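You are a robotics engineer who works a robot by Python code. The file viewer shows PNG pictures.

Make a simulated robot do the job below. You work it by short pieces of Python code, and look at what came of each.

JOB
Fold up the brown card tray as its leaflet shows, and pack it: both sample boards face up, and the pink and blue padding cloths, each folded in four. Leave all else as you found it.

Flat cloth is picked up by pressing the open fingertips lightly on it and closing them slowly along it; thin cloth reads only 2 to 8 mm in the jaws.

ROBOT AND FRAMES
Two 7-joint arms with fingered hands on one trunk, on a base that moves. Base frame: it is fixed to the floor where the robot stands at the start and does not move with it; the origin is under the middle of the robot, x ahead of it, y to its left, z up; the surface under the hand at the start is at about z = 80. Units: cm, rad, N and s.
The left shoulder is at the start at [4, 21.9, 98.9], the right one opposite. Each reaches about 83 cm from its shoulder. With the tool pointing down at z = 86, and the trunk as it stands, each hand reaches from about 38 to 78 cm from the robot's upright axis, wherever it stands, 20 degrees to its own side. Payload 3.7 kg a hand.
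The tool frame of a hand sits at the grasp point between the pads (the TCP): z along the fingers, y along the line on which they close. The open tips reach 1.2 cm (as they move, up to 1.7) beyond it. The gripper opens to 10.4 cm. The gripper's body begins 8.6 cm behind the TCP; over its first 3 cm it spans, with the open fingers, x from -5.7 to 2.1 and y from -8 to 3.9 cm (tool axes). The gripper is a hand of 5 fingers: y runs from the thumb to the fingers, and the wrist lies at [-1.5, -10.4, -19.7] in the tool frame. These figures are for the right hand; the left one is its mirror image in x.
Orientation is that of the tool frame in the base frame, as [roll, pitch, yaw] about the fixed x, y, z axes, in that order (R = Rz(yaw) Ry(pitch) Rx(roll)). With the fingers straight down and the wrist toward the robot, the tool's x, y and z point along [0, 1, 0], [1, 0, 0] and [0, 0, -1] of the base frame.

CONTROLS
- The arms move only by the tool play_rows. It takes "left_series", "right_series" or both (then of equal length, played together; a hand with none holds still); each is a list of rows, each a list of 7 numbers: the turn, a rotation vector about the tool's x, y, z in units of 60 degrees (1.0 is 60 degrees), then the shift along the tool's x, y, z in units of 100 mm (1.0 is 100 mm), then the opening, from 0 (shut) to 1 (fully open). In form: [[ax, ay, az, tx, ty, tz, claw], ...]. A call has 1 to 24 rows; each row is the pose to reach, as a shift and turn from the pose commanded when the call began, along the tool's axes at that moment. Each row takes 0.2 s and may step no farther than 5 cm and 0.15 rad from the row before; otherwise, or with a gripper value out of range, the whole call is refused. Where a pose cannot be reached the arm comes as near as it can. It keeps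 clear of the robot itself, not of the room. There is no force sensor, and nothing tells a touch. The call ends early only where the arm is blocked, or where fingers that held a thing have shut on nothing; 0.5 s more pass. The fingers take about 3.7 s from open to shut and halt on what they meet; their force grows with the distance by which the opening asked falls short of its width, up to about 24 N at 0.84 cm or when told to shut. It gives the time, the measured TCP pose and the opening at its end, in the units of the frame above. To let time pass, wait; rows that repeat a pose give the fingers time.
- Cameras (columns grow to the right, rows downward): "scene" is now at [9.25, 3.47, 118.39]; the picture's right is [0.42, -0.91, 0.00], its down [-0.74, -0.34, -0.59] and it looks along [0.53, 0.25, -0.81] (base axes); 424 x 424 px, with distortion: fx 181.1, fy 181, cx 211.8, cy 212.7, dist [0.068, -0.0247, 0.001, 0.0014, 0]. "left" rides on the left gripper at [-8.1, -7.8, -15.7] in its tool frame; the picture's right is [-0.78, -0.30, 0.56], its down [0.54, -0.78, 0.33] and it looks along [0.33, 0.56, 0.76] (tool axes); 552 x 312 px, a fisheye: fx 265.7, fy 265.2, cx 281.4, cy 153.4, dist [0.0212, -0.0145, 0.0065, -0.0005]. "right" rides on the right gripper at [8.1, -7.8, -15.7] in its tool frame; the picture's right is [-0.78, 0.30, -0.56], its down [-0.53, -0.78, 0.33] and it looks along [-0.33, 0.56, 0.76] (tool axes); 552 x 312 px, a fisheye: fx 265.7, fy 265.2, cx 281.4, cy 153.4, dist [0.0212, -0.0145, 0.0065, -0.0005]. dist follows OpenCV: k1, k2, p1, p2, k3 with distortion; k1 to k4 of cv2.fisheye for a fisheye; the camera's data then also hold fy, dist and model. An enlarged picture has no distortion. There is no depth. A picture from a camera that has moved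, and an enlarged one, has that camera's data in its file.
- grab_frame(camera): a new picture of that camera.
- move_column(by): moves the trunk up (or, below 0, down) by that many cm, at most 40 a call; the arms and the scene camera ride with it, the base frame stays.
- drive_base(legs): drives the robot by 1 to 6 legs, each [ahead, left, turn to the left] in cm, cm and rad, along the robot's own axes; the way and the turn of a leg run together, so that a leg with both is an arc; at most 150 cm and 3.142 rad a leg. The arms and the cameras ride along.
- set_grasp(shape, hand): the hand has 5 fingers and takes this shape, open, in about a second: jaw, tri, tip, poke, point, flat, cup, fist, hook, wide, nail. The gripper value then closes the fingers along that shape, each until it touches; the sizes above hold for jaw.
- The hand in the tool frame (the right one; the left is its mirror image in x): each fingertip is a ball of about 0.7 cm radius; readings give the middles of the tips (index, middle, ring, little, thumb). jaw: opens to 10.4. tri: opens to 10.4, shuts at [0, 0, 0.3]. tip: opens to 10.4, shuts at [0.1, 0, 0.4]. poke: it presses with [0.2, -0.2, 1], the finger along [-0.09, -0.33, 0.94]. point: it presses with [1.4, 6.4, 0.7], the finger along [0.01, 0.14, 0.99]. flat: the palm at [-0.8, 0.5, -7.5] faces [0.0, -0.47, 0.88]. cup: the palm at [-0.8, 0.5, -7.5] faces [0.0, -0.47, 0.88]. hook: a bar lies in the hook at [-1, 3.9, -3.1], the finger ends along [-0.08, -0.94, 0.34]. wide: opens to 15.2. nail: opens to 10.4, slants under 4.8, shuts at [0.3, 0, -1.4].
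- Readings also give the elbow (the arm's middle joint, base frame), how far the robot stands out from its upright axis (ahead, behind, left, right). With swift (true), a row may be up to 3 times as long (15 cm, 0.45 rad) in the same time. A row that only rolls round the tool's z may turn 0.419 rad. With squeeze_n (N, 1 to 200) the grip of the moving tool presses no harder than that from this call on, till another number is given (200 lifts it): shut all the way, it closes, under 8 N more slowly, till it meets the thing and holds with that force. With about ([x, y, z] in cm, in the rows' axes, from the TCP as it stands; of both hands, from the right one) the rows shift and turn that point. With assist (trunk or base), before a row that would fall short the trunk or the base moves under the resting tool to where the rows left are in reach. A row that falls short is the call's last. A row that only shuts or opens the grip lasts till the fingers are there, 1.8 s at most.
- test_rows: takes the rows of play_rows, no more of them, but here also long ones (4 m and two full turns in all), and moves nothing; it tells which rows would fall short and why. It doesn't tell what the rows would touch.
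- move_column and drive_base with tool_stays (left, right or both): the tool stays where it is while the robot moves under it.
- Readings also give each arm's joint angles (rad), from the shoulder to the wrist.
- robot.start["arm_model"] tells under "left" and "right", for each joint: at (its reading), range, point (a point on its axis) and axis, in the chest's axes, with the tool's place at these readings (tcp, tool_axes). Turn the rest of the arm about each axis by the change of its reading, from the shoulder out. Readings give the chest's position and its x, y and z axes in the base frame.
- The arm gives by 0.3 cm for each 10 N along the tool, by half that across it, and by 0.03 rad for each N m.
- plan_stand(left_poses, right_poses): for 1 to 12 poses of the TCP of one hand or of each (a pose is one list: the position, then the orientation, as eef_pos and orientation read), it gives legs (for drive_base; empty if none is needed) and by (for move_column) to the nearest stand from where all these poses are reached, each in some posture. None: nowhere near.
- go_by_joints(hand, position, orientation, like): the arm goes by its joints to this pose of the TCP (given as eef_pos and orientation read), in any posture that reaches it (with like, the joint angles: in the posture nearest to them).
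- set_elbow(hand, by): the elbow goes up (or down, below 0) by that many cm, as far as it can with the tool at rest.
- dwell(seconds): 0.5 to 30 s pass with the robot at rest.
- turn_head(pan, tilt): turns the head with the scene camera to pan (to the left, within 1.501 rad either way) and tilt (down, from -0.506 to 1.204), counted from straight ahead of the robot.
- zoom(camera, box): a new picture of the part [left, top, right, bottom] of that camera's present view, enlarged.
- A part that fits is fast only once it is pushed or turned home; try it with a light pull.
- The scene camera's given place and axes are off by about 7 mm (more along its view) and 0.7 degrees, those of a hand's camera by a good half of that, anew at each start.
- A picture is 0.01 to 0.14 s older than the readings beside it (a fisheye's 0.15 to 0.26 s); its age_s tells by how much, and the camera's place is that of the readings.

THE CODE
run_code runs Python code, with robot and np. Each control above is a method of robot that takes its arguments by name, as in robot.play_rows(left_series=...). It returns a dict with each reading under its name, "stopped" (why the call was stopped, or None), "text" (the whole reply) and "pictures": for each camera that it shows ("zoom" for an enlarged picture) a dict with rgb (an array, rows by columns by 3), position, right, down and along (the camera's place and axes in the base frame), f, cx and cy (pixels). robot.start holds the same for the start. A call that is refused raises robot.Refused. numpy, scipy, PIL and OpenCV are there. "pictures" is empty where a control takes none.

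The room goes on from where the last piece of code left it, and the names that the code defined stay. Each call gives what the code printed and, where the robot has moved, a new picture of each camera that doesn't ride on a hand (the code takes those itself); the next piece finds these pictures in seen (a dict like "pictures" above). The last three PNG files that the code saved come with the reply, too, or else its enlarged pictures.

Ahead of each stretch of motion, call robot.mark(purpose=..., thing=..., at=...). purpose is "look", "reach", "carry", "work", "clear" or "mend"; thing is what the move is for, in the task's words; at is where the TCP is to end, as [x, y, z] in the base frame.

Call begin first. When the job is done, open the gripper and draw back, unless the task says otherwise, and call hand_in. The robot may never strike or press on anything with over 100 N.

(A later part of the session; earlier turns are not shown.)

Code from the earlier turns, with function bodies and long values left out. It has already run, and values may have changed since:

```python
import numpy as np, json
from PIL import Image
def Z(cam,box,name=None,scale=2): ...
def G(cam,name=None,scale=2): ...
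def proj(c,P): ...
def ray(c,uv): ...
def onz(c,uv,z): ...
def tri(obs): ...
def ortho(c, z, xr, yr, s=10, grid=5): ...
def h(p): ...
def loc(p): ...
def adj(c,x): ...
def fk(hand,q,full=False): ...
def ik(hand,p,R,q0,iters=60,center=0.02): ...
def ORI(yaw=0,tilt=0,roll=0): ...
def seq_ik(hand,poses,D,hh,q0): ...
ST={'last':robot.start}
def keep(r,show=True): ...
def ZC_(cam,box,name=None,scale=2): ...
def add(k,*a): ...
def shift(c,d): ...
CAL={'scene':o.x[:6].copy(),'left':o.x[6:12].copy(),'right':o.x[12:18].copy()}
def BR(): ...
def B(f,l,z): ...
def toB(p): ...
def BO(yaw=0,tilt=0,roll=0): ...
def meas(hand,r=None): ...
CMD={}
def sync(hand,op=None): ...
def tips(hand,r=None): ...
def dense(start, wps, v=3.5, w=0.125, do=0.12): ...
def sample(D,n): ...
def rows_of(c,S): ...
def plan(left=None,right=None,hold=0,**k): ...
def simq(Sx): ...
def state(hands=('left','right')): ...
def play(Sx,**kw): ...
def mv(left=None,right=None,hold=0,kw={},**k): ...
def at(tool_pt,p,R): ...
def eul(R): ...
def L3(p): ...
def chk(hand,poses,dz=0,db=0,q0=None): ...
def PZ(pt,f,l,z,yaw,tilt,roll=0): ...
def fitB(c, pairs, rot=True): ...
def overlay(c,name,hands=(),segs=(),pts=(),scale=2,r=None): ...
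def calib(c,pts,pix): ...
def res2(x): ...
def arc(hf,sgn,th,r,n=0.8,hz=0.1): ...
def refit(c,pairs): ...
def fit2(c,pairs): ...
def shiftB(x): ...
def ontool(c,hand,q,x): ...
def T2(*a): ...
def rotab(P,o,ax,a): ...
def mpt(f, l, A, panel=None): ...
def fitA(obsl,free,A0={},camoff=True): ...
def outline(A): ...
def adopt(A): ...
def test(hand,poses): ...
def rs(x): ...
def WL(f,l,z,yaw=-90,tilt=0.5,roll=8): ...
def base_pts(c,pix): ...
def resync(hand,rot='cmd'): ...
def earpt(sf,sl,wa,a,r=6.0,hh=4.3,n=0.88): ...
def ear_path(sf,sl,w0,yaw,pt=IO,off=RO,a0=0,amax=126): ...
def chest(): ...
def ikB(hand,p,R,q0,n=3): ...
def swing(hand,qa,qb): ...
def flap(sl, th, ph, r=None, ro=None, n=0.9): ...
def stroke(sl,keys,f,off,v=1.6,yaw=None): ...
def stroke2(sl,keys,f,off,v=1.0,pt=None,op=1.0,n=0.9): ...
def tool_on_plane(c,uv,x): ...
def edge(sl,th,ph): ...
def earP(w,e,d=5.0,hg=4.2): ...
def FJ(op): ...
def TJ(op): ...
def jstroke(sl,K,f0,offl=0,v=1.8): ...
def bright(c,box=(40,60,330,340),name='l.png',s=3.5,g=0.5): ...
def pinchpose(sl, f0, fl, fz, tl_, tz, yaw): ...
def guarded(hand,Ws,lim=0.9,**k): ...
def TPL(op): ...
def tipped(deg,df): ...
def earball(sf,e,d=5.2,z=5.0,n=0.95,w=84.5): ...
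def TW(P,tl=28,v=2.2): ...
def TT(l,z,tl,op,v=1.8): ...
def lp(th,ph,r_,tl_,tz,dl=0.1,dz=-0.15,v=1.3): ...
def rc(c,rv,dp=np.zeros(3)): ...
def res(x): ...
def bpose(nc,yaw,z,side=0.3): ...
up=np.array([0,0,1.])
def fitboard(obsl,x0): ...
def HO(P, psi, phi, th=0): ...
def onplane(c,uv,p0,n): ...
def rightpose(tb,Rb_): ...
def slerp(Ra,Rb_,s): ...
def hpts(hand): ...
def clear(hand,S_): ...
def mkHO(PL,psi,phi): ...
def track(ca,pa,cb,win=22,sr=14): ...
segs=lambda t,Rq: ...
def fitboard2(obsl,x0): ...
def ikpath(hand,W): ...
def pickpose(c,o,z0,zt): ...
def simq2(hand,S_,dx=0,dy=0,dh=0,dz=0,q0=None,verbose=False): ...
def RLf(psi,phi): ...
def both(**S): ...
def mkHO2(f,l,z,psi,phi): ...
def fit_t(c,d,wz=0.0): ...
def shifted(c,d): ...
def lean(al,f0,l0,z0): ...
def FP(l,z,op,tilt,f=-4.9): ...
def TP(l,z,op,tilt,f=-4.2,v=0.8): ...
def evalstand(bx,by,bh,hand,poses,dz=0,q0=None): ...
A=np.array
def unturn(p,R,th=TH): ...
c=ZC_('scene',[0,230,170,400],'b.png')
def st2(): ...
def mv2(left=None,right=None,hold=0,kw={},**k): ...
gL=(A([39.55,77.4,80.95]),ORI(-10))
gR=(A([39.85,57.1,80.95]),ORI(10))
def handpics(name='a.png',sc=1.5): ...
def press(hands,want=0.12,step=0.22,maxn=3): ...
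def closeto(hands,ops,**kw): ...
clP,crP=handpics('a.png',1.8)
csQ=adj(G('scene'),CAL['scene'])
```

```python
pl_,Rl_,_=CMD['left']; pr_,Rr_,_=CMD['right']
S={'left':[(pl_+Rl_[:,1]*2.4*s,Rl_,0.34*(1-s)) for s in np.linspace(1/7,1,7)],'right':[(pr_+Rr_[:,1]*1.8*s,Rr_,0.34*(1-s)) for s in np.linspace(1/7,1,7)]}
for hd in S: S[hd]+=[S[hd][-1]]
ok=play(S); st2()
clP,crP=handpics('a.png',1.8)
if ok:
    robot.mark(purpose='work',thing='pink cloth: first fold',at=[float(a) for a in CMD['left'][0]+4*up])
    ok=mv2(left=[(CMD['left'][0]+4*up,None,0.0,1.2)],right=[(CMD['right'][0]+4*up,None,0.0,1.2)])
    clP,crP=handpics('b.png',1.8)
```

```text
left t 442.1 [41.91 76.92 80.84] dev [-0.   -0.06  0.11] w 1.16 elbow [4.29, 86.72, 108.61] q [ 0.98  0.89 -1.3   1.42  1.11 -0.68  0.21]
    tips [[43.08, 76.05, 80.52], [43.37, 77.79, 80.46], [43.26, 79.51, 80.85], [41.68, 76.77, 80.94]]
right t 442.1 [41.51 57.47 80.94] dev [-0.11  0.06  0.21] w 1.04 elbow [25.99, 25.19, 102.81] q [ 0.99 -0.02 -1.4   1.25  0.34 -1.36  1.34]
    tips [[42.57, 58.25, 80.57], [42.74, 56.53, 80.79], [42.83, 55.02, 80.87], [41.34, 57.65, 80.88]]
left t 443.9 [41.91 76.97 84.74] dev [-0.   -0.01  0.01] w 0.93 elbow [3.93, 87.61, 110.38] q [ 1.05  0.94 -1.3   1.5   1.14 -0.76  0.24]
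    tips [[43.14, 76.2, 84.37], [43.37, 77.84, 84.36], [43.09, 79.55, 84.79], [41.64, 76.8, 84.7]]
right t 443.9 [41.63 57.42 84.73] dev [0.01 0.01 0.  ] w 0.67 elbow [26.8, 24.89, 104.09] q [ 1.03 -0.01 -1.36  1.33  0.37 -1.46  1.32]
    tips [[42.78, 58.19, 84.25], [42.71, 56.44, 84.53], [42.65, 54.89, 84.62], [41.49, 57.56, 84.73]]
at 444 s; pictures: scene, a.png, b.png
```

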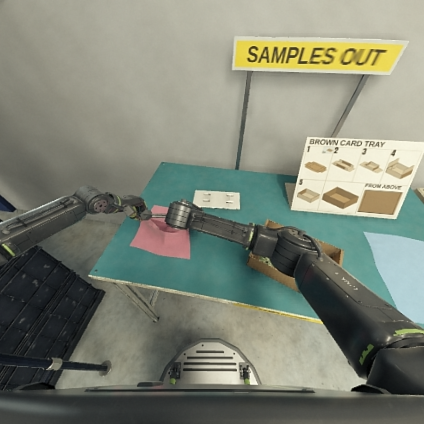

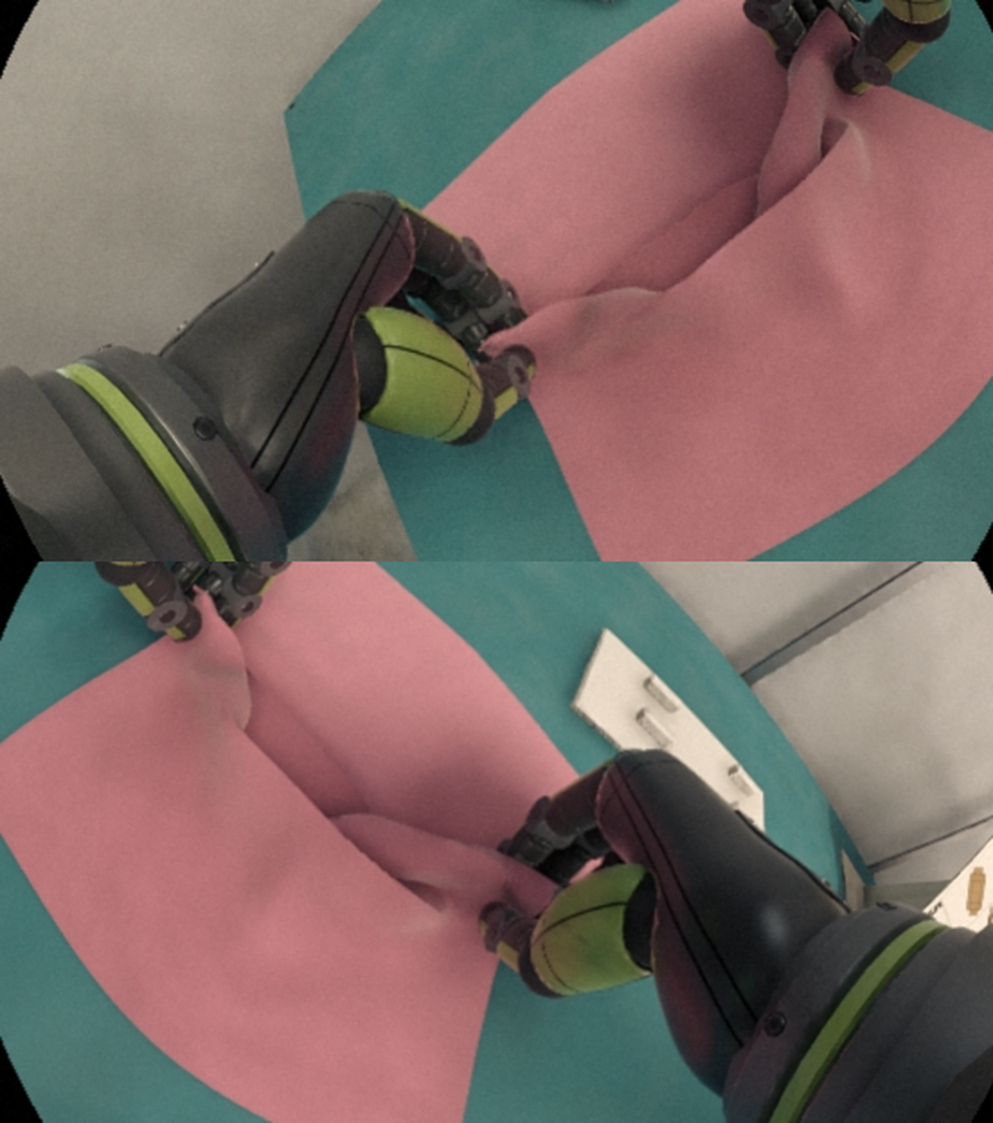

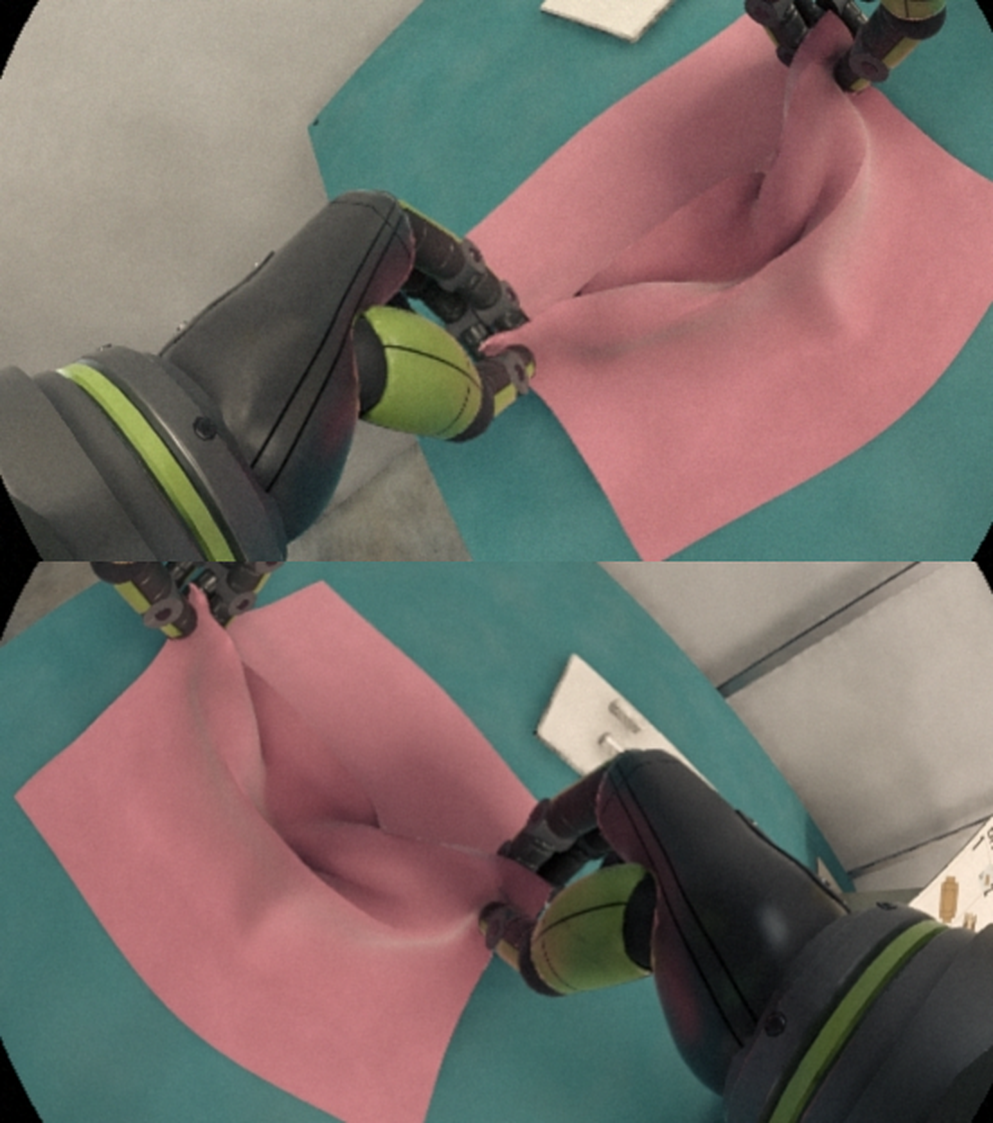

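```python
a1=ZC_('left',[400,0,510,110],'a.png'); b1=ZC_('right',[60,0,170,110],'b.png')
a2=ZC_('left',[235,140,345,250]); b2=ZC_('right',[230,130,340,240])
Image.fromarray(np.hstack([a2['rgb'],b2['rgb']])).save('c.png')
```

```text
at 444 s; pictures: a.png, b.png, c.png
```

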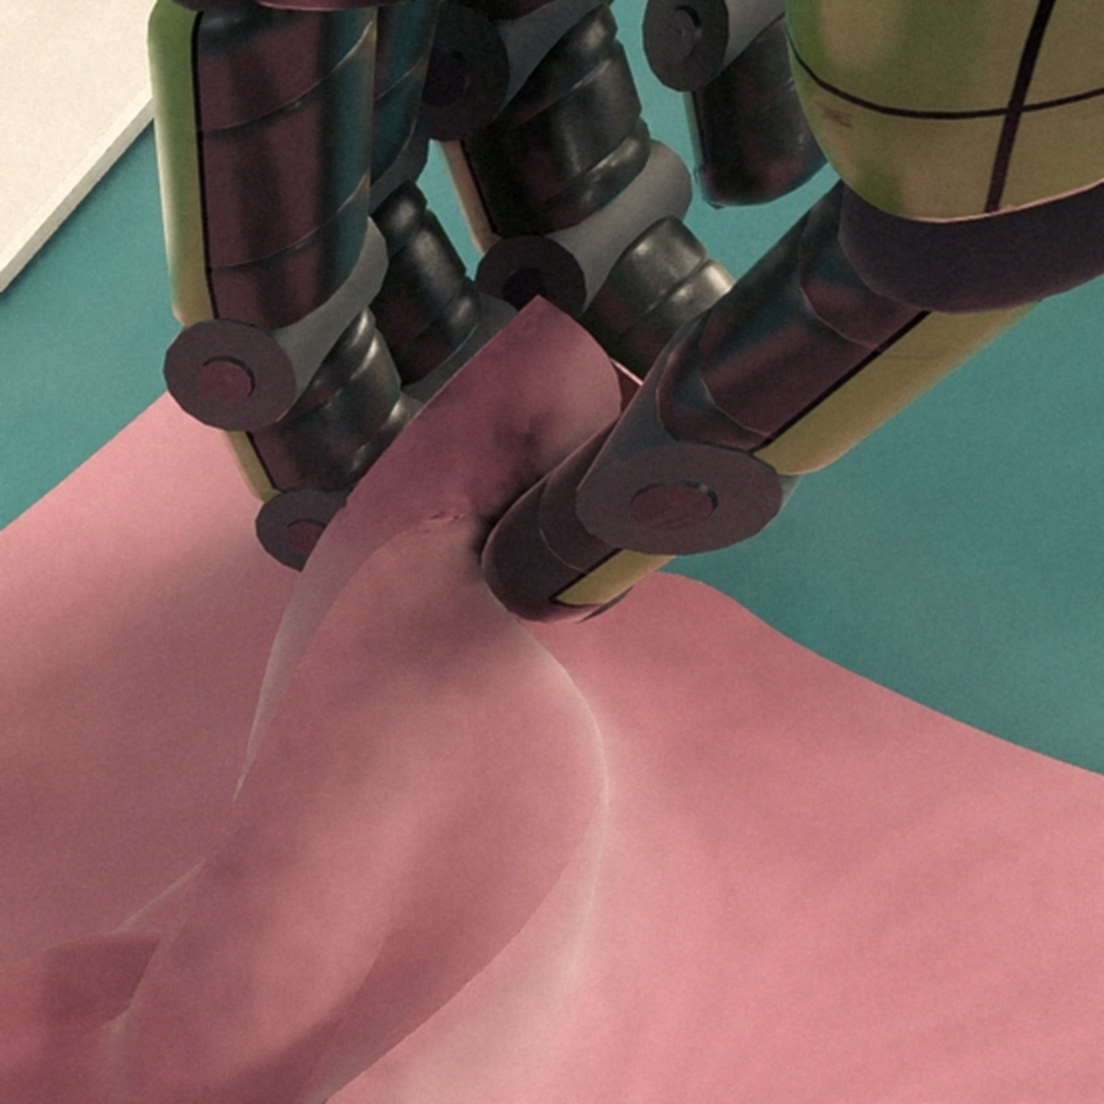

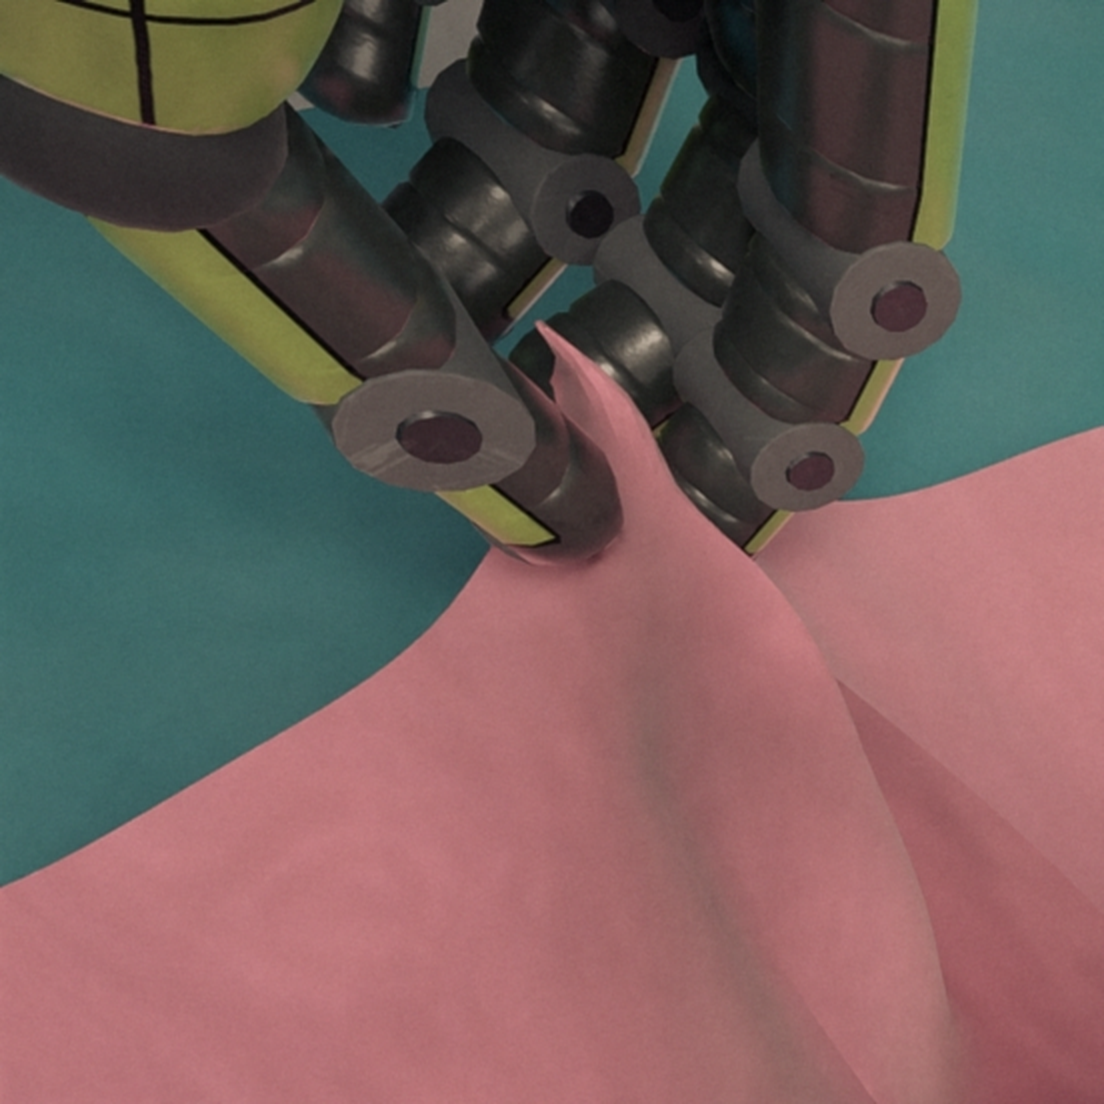

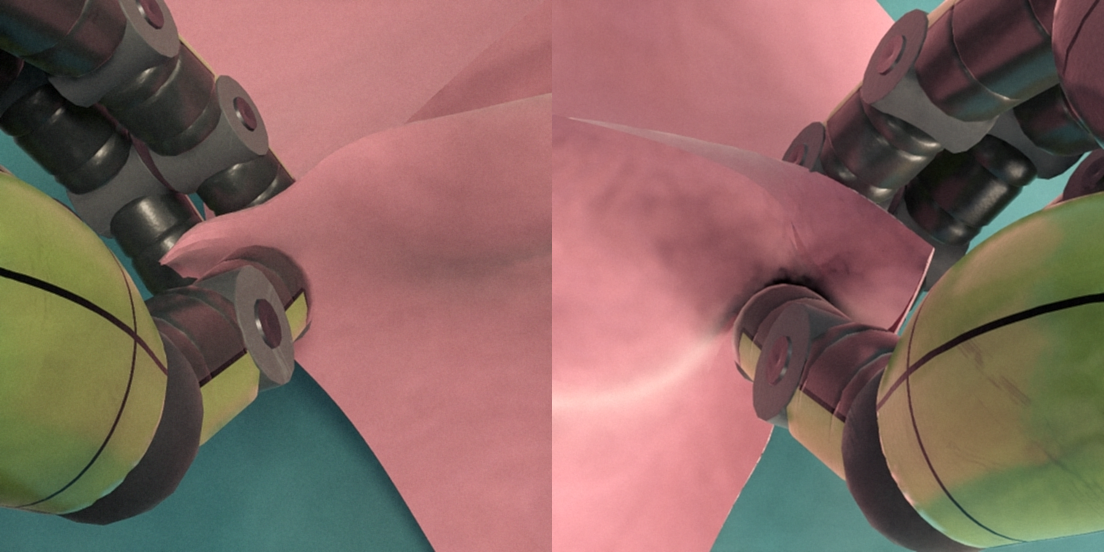

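```python
pl_,Rl_,_=CMD['left']; pr_,Rr_,_=CMD['right']
tl=A([42.5,76.2,93.3]); tr=A([42.5,55.6,93.3])
Sx=plan(left=[(tl,None,0.0,1.5)],right=[(tr,None,0.0,1.5)]); simq(Sx)
ok=play(Sx); st2()
clP,crP=handpics('a.png',1.8)
cs=ZC_('scene',[100,170,210,280],'b.png')
```

```text
left 6 min margin 0.90 at 5 [ 1.16  0.96 -1.2   1.58  1.2  -0.96  0.24]
right 6 min margin 0.37 at 0 [ 1.23  0.06 -1.36  1.47  0.57 -1.57  1.33]
left t 445.9 [42.51 76.2  93.29] dev [ 0.01  0.   -0.01] w 0.93 elbow [4.31, 88.21, 113.3] q [ 1.18  0.97 -1.24  1.59  1.2  -0.96  0.26]
    tips [[43.74, 75.43, 92.92], [43.81, 77.07, 92.96], [43.68, 78.78, 93.33], [42.24, 76.03, 93.25]]
right t 445.9 [42.5  55.62 93.3 ] dev [0.   0.02 0.  ] w 0.67 elbow [28.99, 23.51, 107.61] q [ 1.15  0.05 -1.26  1.48  0.48 -1.62  1.26]
    tips [[43.65, 56.39, 92.82], [43.58, 54.64, 93.1], [43.52, 53.09, 93.19], [42.36, 55.76, 93.3]]
at 447 s; pictures: scene, a.png, b.png
```

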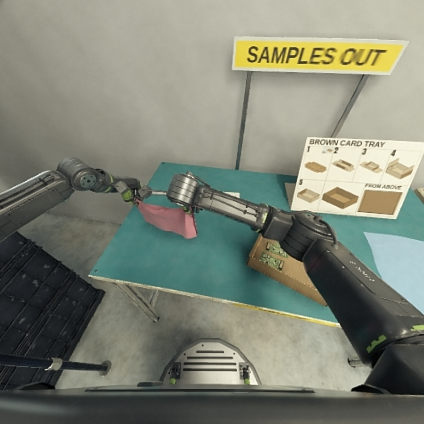

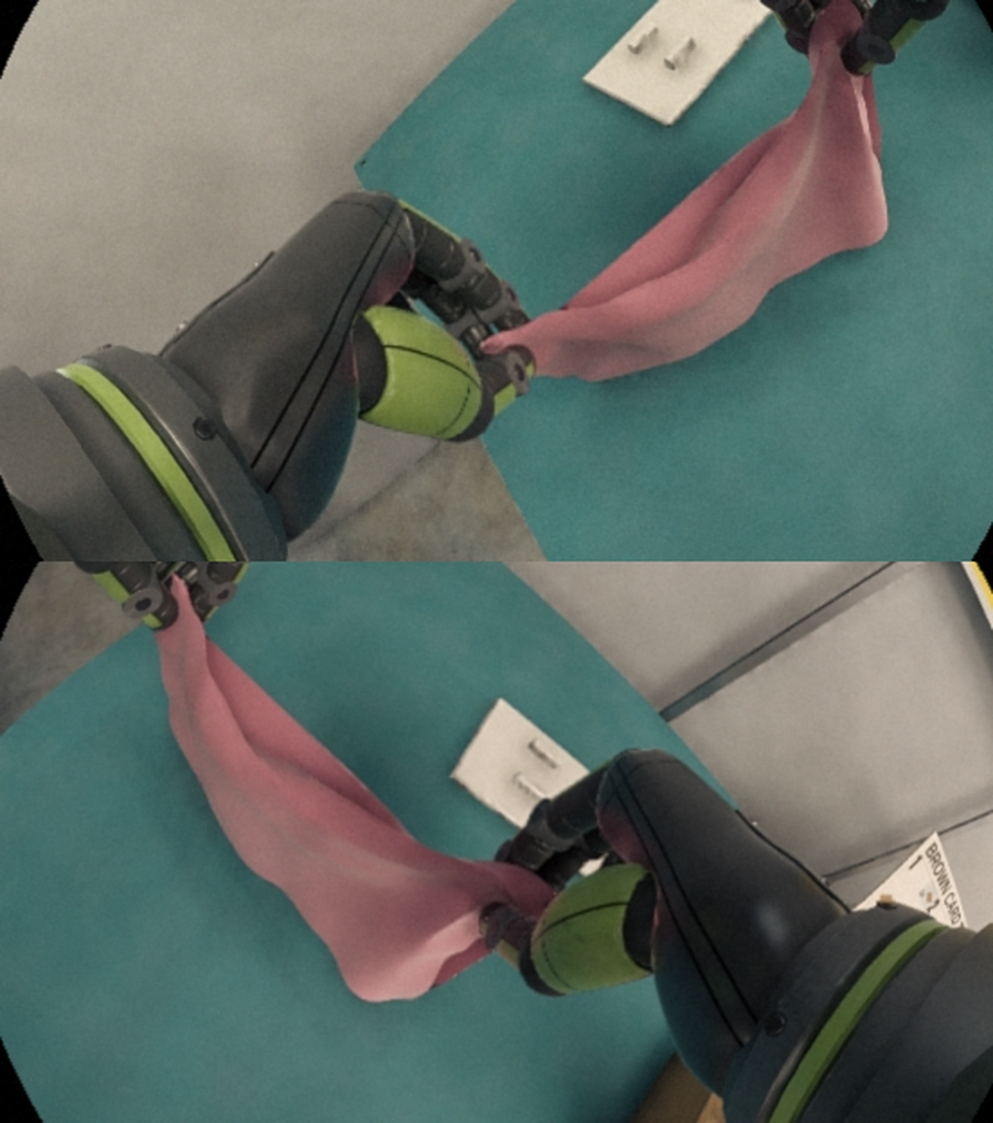

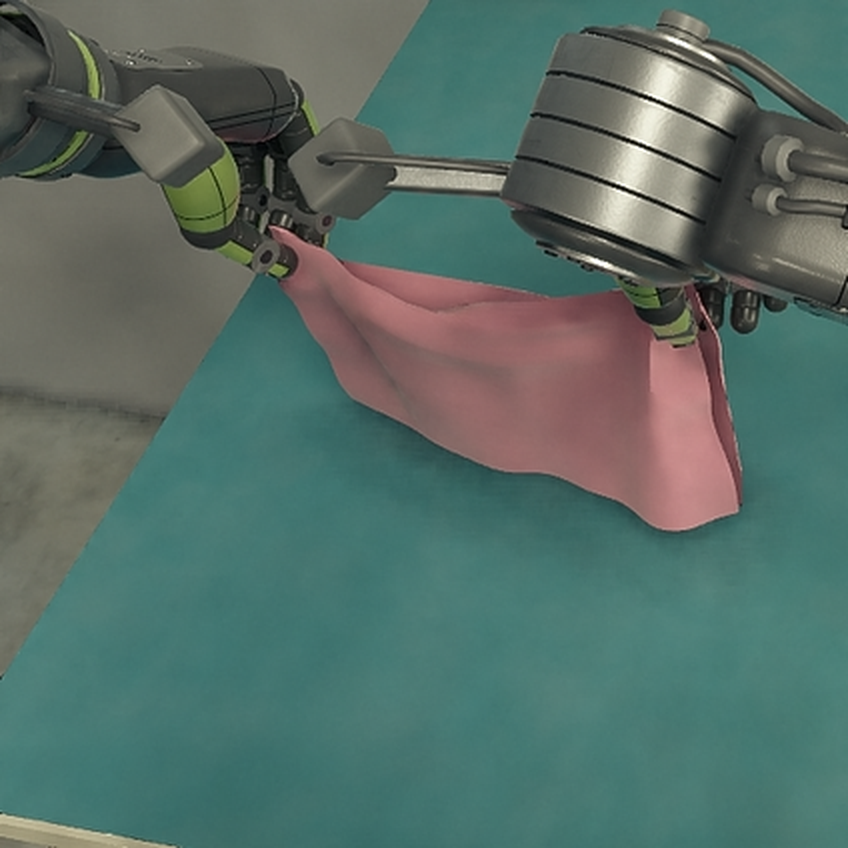

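```python
def elbowpath(S_,hand='left'):
    r=ST['last']; cp=np.array(r['chest position']); cR=np.array(r['chest axes']).T
    if abs(np.arctan2(cR[1,0],cR[0,0])-r['robot x, y, heading'][2])>0.05: cR=cR.T
    q=np.array(r[hand+'_joint angles']); out=[]
    for p,R,op in S_:
        q,ep,er,m=ik(hand,cR.T@(p-cp),cR.T@R,q,iters=14,center=0.01); el=cp+cR@fk(hand,q,True)[2][3]; out.append(round(float(np.hypot(el[0]+5.5,el[1]-99.5)),1))
    return out
def laypath(yl,yr,pts,yawl=-10,yawr=10,op=0.0):
    return ([(A([x,yl,z]),ORI(yawl,t),op,v) for x,z,t,v in pts],[(A([x,yr,z]),ORI(yawr,t),op,v) for x,z,t,v in pts])
WLl,WRl=laypath(65.5,44.7,[(50.5,93.6,0,2.2),(49.0,92.0,2,1.2),(44.5,88.2,10,1.3),(39,83.6,18,1.3),(35.5,81.7,22,1.0)])
Sx=plan(left=WLl,right=WRl); simq(Sx); print(elbowpath(Sx['left']),clear('right',Sx['right']))
tx=robot.test_rows(**{hd+'_series':rows_of(CMD[hd],S_[-24:]) for hd,S_ in Sx.items()})['text']; print(len(Sx['left']),tx[:200])
print([toB(p).round(1).tolist() for p in (WRl[-1][0],WRl[-1][0]+WRl[-1][1]@[-5.8,-7,-12.9],WRl[-1][0]+WRl[-1][1]@[-5,1,0])])
```

```text
left 23 min margin 0.53 at 22 [ 0.43  0.96 -1.    1.95  0.04 -0.58  1.  ]
right 23 min margin 0.39 at 0 [ 0.65  0.39 -1.46  1.93 -0.33 -1.54  1.5 ]
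[16.7, 18.4, 20.2, 22.1, 24.0, 25.9, 26.0, 24.9, 23.7, 22.4, 21.1, 19.9, 18.8, 17.8, 16.9, 16.0, 15.2, 14.6, 14.1, 13.7, 13.3, 13.1, 13.1] -1.1
23 every row is in reach
left fingertips at the last pose, as now bent (base frame): [[36.7, 64.7, 81.8], [36.8, 66.4, 81.8], [36.6, 68.0, 81.9], [36.7, 69.6, 83.2], [35.3, 65.3, 81.6]]
right fingertips 
[[-11.3, 24.0, 2.0], [-18.5, 13.6, 11.3], [-8.1, 20.1, 2.4]]
at 447 s; pictures: scene
```

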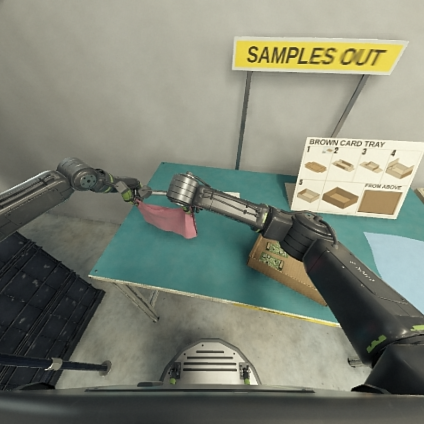

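```python
robot.mark(purpose='work',thing='pink cloth: lay the first fold down',at=[35.5,65.5,81.7])
ok=play(Sx); st2()
clP,crP=handpics('a.png',1.8)
cs=ZC_('scene',[125,190,235,300],'b.png')
```

```text
left t 452.3 [35.49 65.41 81.67] dev [-0.01 -0.09 -0.03] w 0.93 elbow [-3.59, 86.99, 103.99] q [ 0.53  0.99 -1.13  1.95 -0.01 -0.58  1.12]
    tips [[36.75, 64.62, 81.83], [36.83, 66.27, 81.78], [36.61, 67.99, 81.98], [35.25, 65.24, 81.54]]
right t 452.3 [35.43 44.73 81.68] dev [-0.07  0.03 -0.02] w 0.67 elbow [22.5, 11.0, 97.79] q [ 0.74  0.4  -1.55  1.94 -0.28 -1.56  1.58]
    tips [[36.66, 45.52, 81.71], [36.53, 43.76, 81.83], [36.47, 42.2, 81.78], [35.3, 44.87, 81.64]]
at 452 s; pictures: scene, a.png, b.png
```

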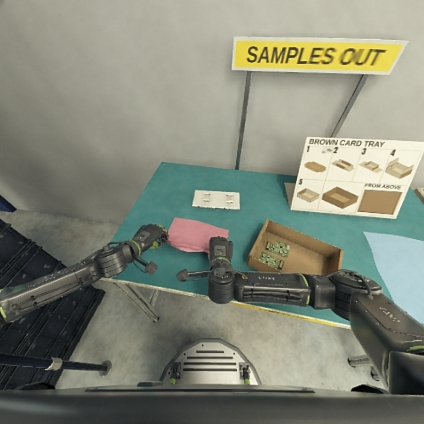

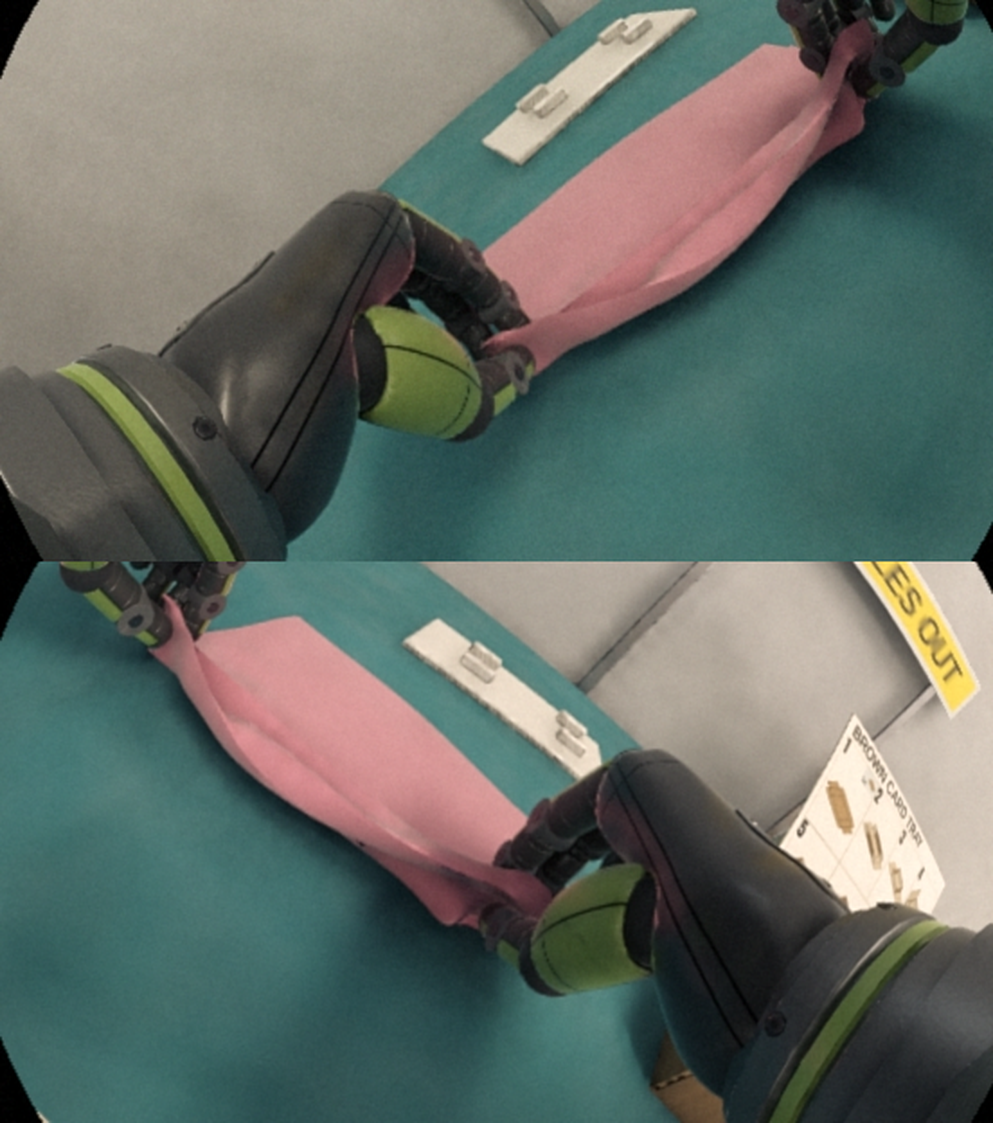

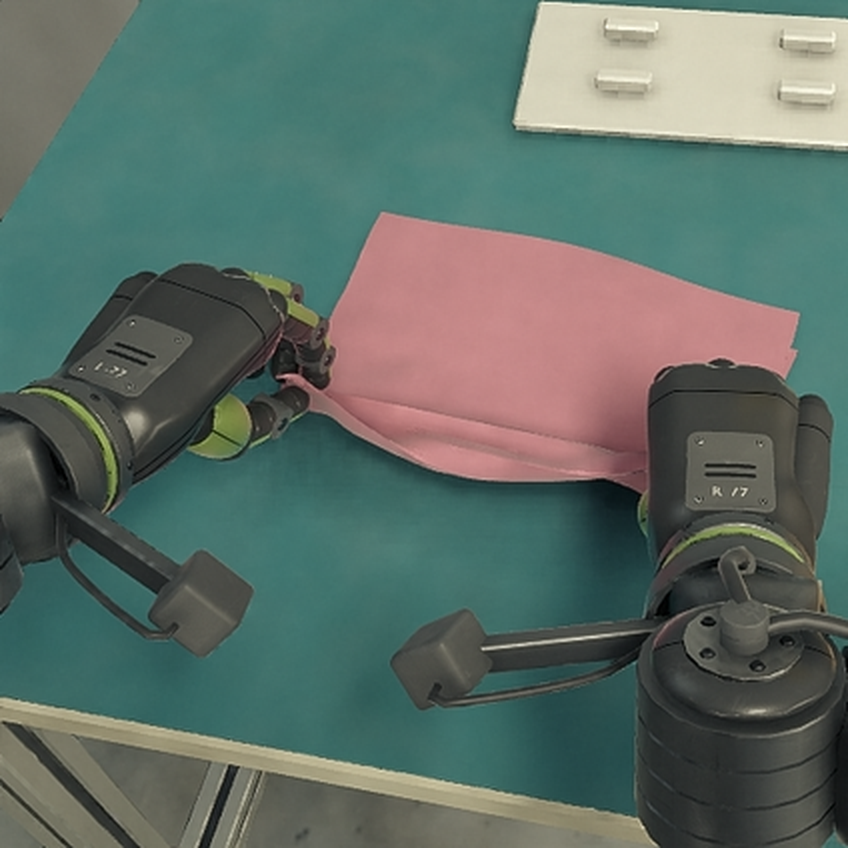

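```python
WLl,WRl=laypath(65.3,44.4,[(31.6,81.9,24,0.8)])
Sx=plan(left=WLl,right=WRl); simq(Sx); print(elbowpath(Sx['left']))
tx=robot.test_rows(**{hd+'_series':rows_of(CMD[hd],S_) for hd,S_ in Sx.items()})['text']; print(tx[:40])
if tx.startswith('every'):
    ok=play(Sx); st2()
    clP,crP=handpics('a.png',1.8)
    cs=ZC_('scene',[125,200,235,310],'b.png')
```

```text
left 5 min margin 0.43 at 4 [ 0.34  1.05 -1.02  2.06 -0.18 -0.57  1.22]
right 5 min margin 0.40 at 3 [ 0.49  0.37 -1.4   2.01 -0.51 -1.58  1.42]
[12.5, 12.3, 12.2, 12.2, 12.2]
every row is in reach
left fingertips at
left t 453.8 [31.61 65.22 81.87] dev [ 0.01 -0.08 -0.03] w 0.93 elbow [-7.21, 87.5, 104.21] q [ 0.35  1.05 -1.04  2.06 -0.19 -0.58  1.23]
    tips [[32.87, 64.44, 82.08], [32.95, 66.08, 82.02], [32.72, 67.81, 82.2], [31.52, 64.92, 81.79]]
right t 453.8 [31.6  44.41 81.9 ] dev [0.   0.01 0.  ] w 0.67 elbow [21.19, 11.12, 96.71] q [ 0.69  0.38 -1.61  2.01 -0.4  -1.67  1.6 ]
    tips [[32.83, 45.19, 81.98], [32.69, 43.43, 82.08], [32.62, 41.88, 82.03], [31.47, 44.55, 81.86]]
at 454 s; pictures: scene, a.png, b.png
```

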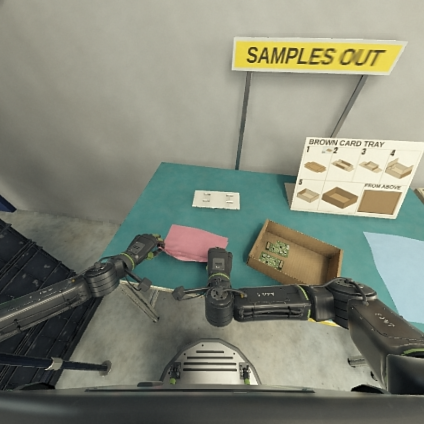

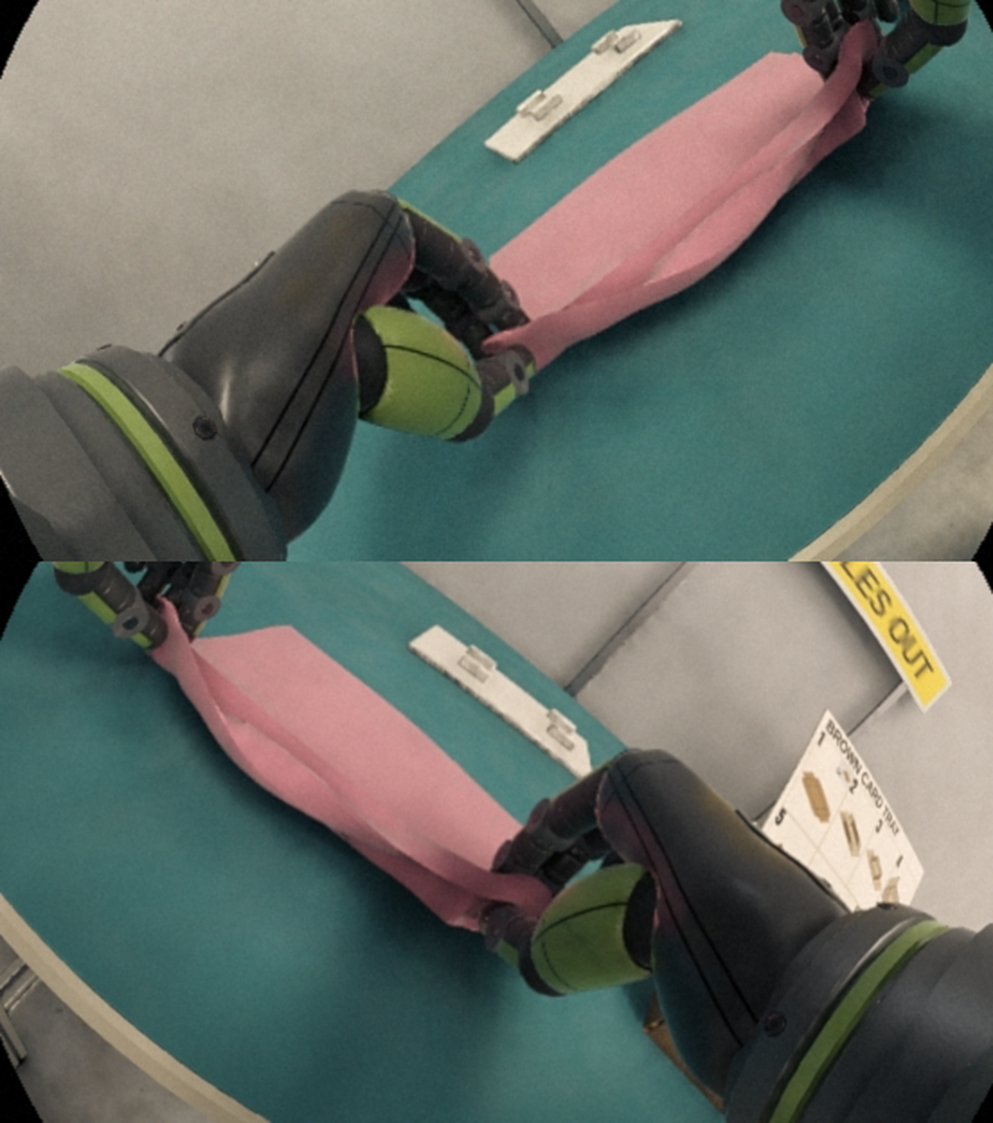

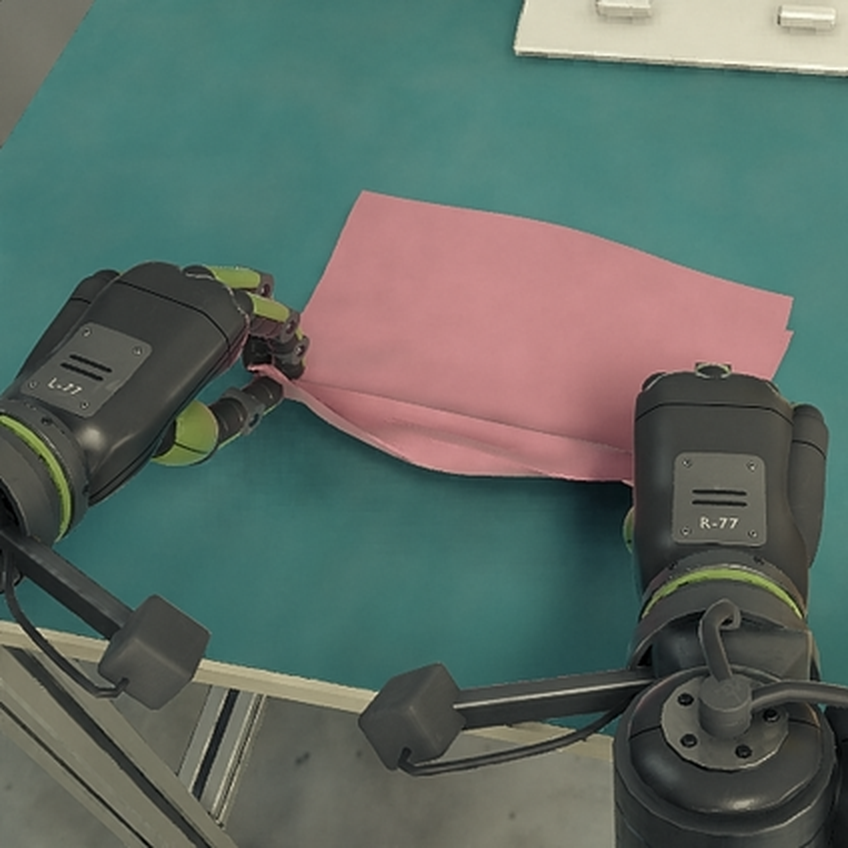

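```python
robot.mark(purpose='clear',thing='pink cloth: let the first fold go',at=[30.0,65.3,82.2])
WLl,WRl=laypath(65.3,44.4,[(30.2,82.3,18,0.5)],op=0.42)
ok=mv2(left=WLl,right=WRl,do=0.06,hold=1)
clP,crP=handpics('a.png',1.8)
cs=ZC_('scene',[125,200,235,310],'b.png')
```

```text
left t 455.6 [30.16 65.28 82.25] dev [-0.04 -0.02 -0.05] w 4.32 elbow [-6.39, 88.28, 105.88] q [ 0.45  1.09 -1.11  2.12  0.01 -0.67  1.12]
    tips [[32.89, 64.15, 82.8], [33.18, 65.86, 82.78], [33.39, 67.59, 83.15], [27.4, 65.73, 81.08]]
right t 455.6 [30.21 44.35 82.26] dev [ 0.01 -0.05 -0.04] w 4.32 elbow [21.49, 11.5, 96.9] q [ 0.7   0.38 -1.57  2.06 -0.26 -1.71  1.56]
    tips [[32.94, 45.42, 82.71], [33.23, 43.77, 82.75], [33.55, 42.2, 83.15], [27.59, 43.89, 81.1]]
at 456 s; pictures: scene, a.png, b.png
```

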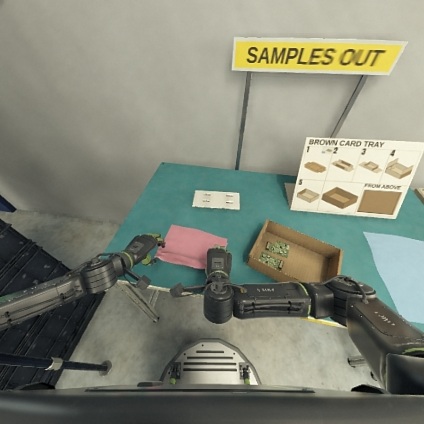

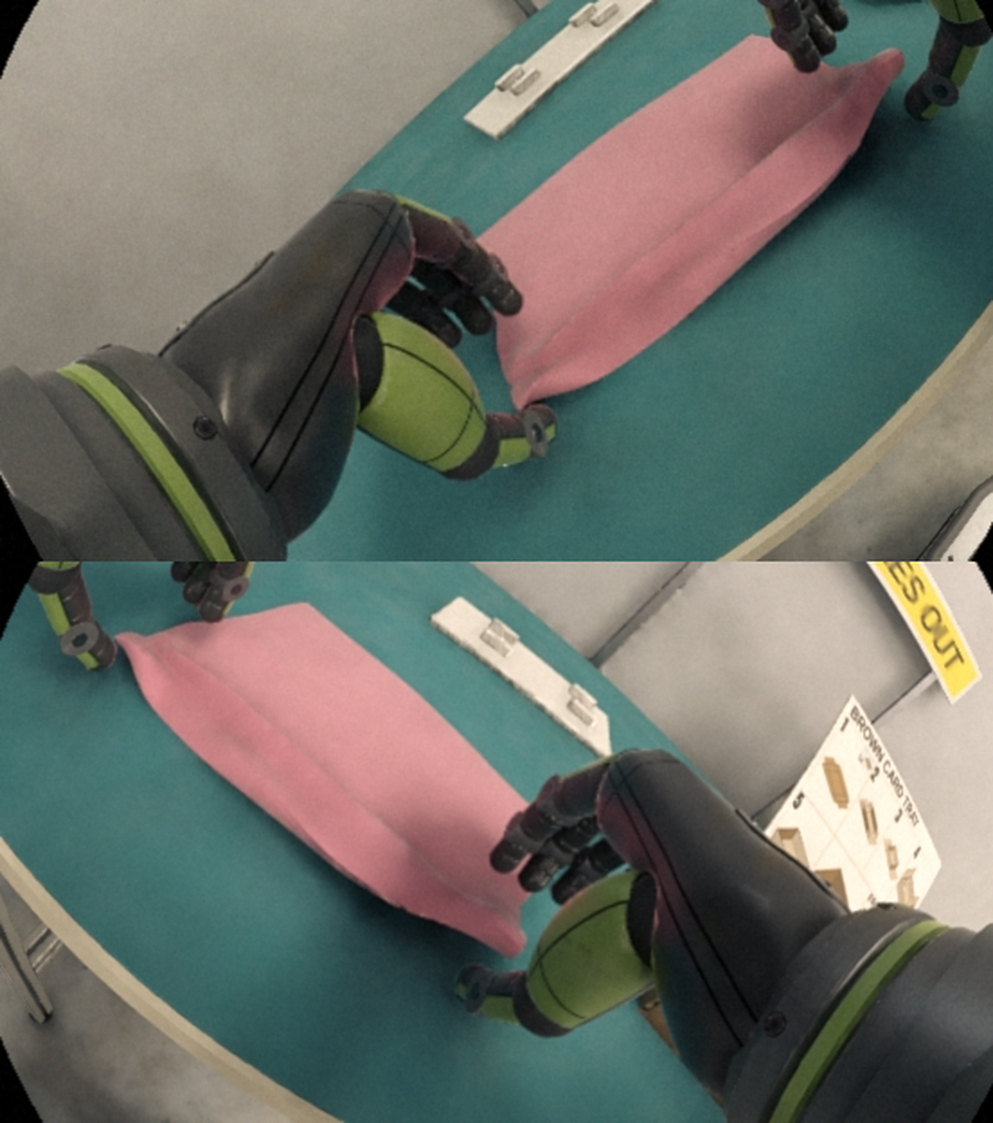

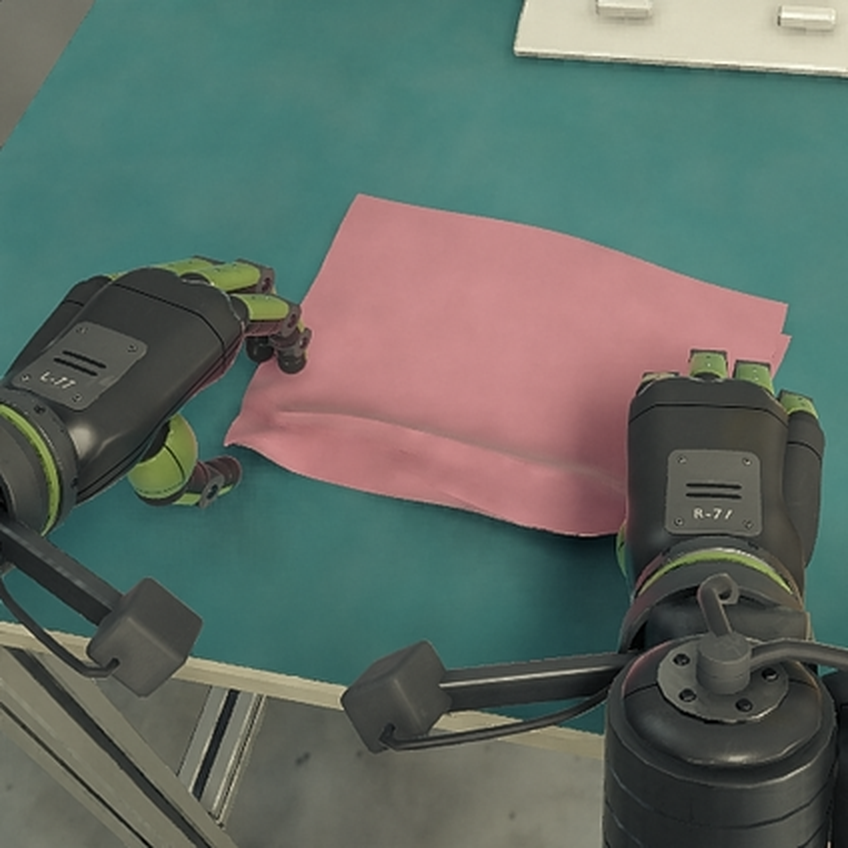

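```python
cs=ZC_('scene',[125,200,235,310])
print([onz(cs,h(uv),80.0).round(1).tolist() for uv in ((358,195),(787,304),(790,336),(225,443),(600,535),(570,238))])
print(onz(crP,(519/1.8,(950-561.6)/1.8),80.3))
hL=(A([41.5,55.0,86.0]),ORI(-92)); hR=(A([31.0,55.0,86.0]),ORI(88))
pl_,Rl_,_=CMD['left']; pr_,Rr_,_=CMD['right']
WL2=[(pl_+[0.5,0.3,3.0],slerp(Rl_,hL[1],0.08),0.5,1.6),(A([39,63,88]),slerp(Rl_,hL[1],0.6),0.55),(hL[0],hL[1],0.55)]
WR2=[(pr_+[0,0,3.0],slerp(Rr_,hR[1],0.08),0.5,1.6),(A([30.5,47,88]),slerp(Rr_,hR[1],0.65),0.55),(hR[0],hR[1],0.55)]
Sx=plan(left=WL2,right=WR2,do=0.055); simq(Sx); print(elbowpath(Sx['left']))
def hcloud(hand,op):
    s=1 if hand=='right' else -1; P=[]
    for x in np.linspace(-5.3,1.9,5):
        for y,z in ((0.7+5.2*op,0),(3.0+3.2*op,-3.5),(3.4,-8.5),(0,-8.5),(-2,-12),(-6,-12),(1,-12),(-4,-16),(-9,-15)): P.append([s*x,y,z,0.6])
    P+=[[0,-0.8-5.2*op,0,0.8],[0,-2.2-3.5*op,-2.5,1],[s*0.5,-3.5,-6,1.3],[s*1,-2.5,-8.5,1.7],[s*8.4,-8.4,-16.5,2.4],[s*5,-9,-18,1],[s*-1.5,-10.4,-19.7,4.8]]
    return np.array(P,float)
def gap(Sx):
    out=[]
    for a,b in zip(Sx['left'],Sx['right']):
        Ca=hcloud('left',a[2]); Cb=hcloud('right',b[2]); D=np.linalg.norm((a[0]+Ca[:,:3]@a[1].T)[:,None]-(b[0]+Cb[:,:3]@b[1].T)[None],axis=2)-Ca[:,3][:,None]-Cb[:,3][None]
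        out.append(round(float(D.min()),1))
    return out
print(gap(Sx))
tx=robot.test_rows(**{hd+'_series':rows_of(CMD[hd],S_) for hd,S_ in Sx.items()})['text']; print(tx[:300])
```

```text
[[45.0, 65.5, 80.0], [43.0, 41.6, 80.0], [41.1, 41.1, 80.0], [29.6, 66.5, 80.0], [28.9, 48.0, 80.0], [44.7, 53.5, 80.0]]
[31.45 42.   80.3 ]
left 13 min margin 0.35 at 1 [ 1.18  0.41 -1.33  1.1   1.84 -1.25 -1.29]
right 13 min margin 0.29 at 0 [ 1.12  0.3  -1.48  1.65  1.14 -0.91  0.  ]
[10.6, 10.0, 10.0, 10.6, 11.8, 13.5, 15.3, 17.5, 19.9, 22.6, 25.5, 28.5, 31.8]
[5.6, 7.1, 9.3, 11.5, 10.5, 9.8, 9.4, 9.1, 7.0, 3.1, 1.4, 1.6, 1.9]
every row is in reach
left fingertips at the last pose, as now bent (base frame): [[40.8, 52.1, 85.6], [42.5, 52.1, 85.6], [44.2, 52.0, 86.0], [45.7, 51.6, 87.2], [41.6, 58.0, 85.7]]
right fingertips at the last pose, as now bent (base frame): [[30.5, 57.9, 85.6], [32.2, 57.9, 85.6], [33.8, 57.9, 86
at 456 s; pictures: scene, 663_zoom.png
```

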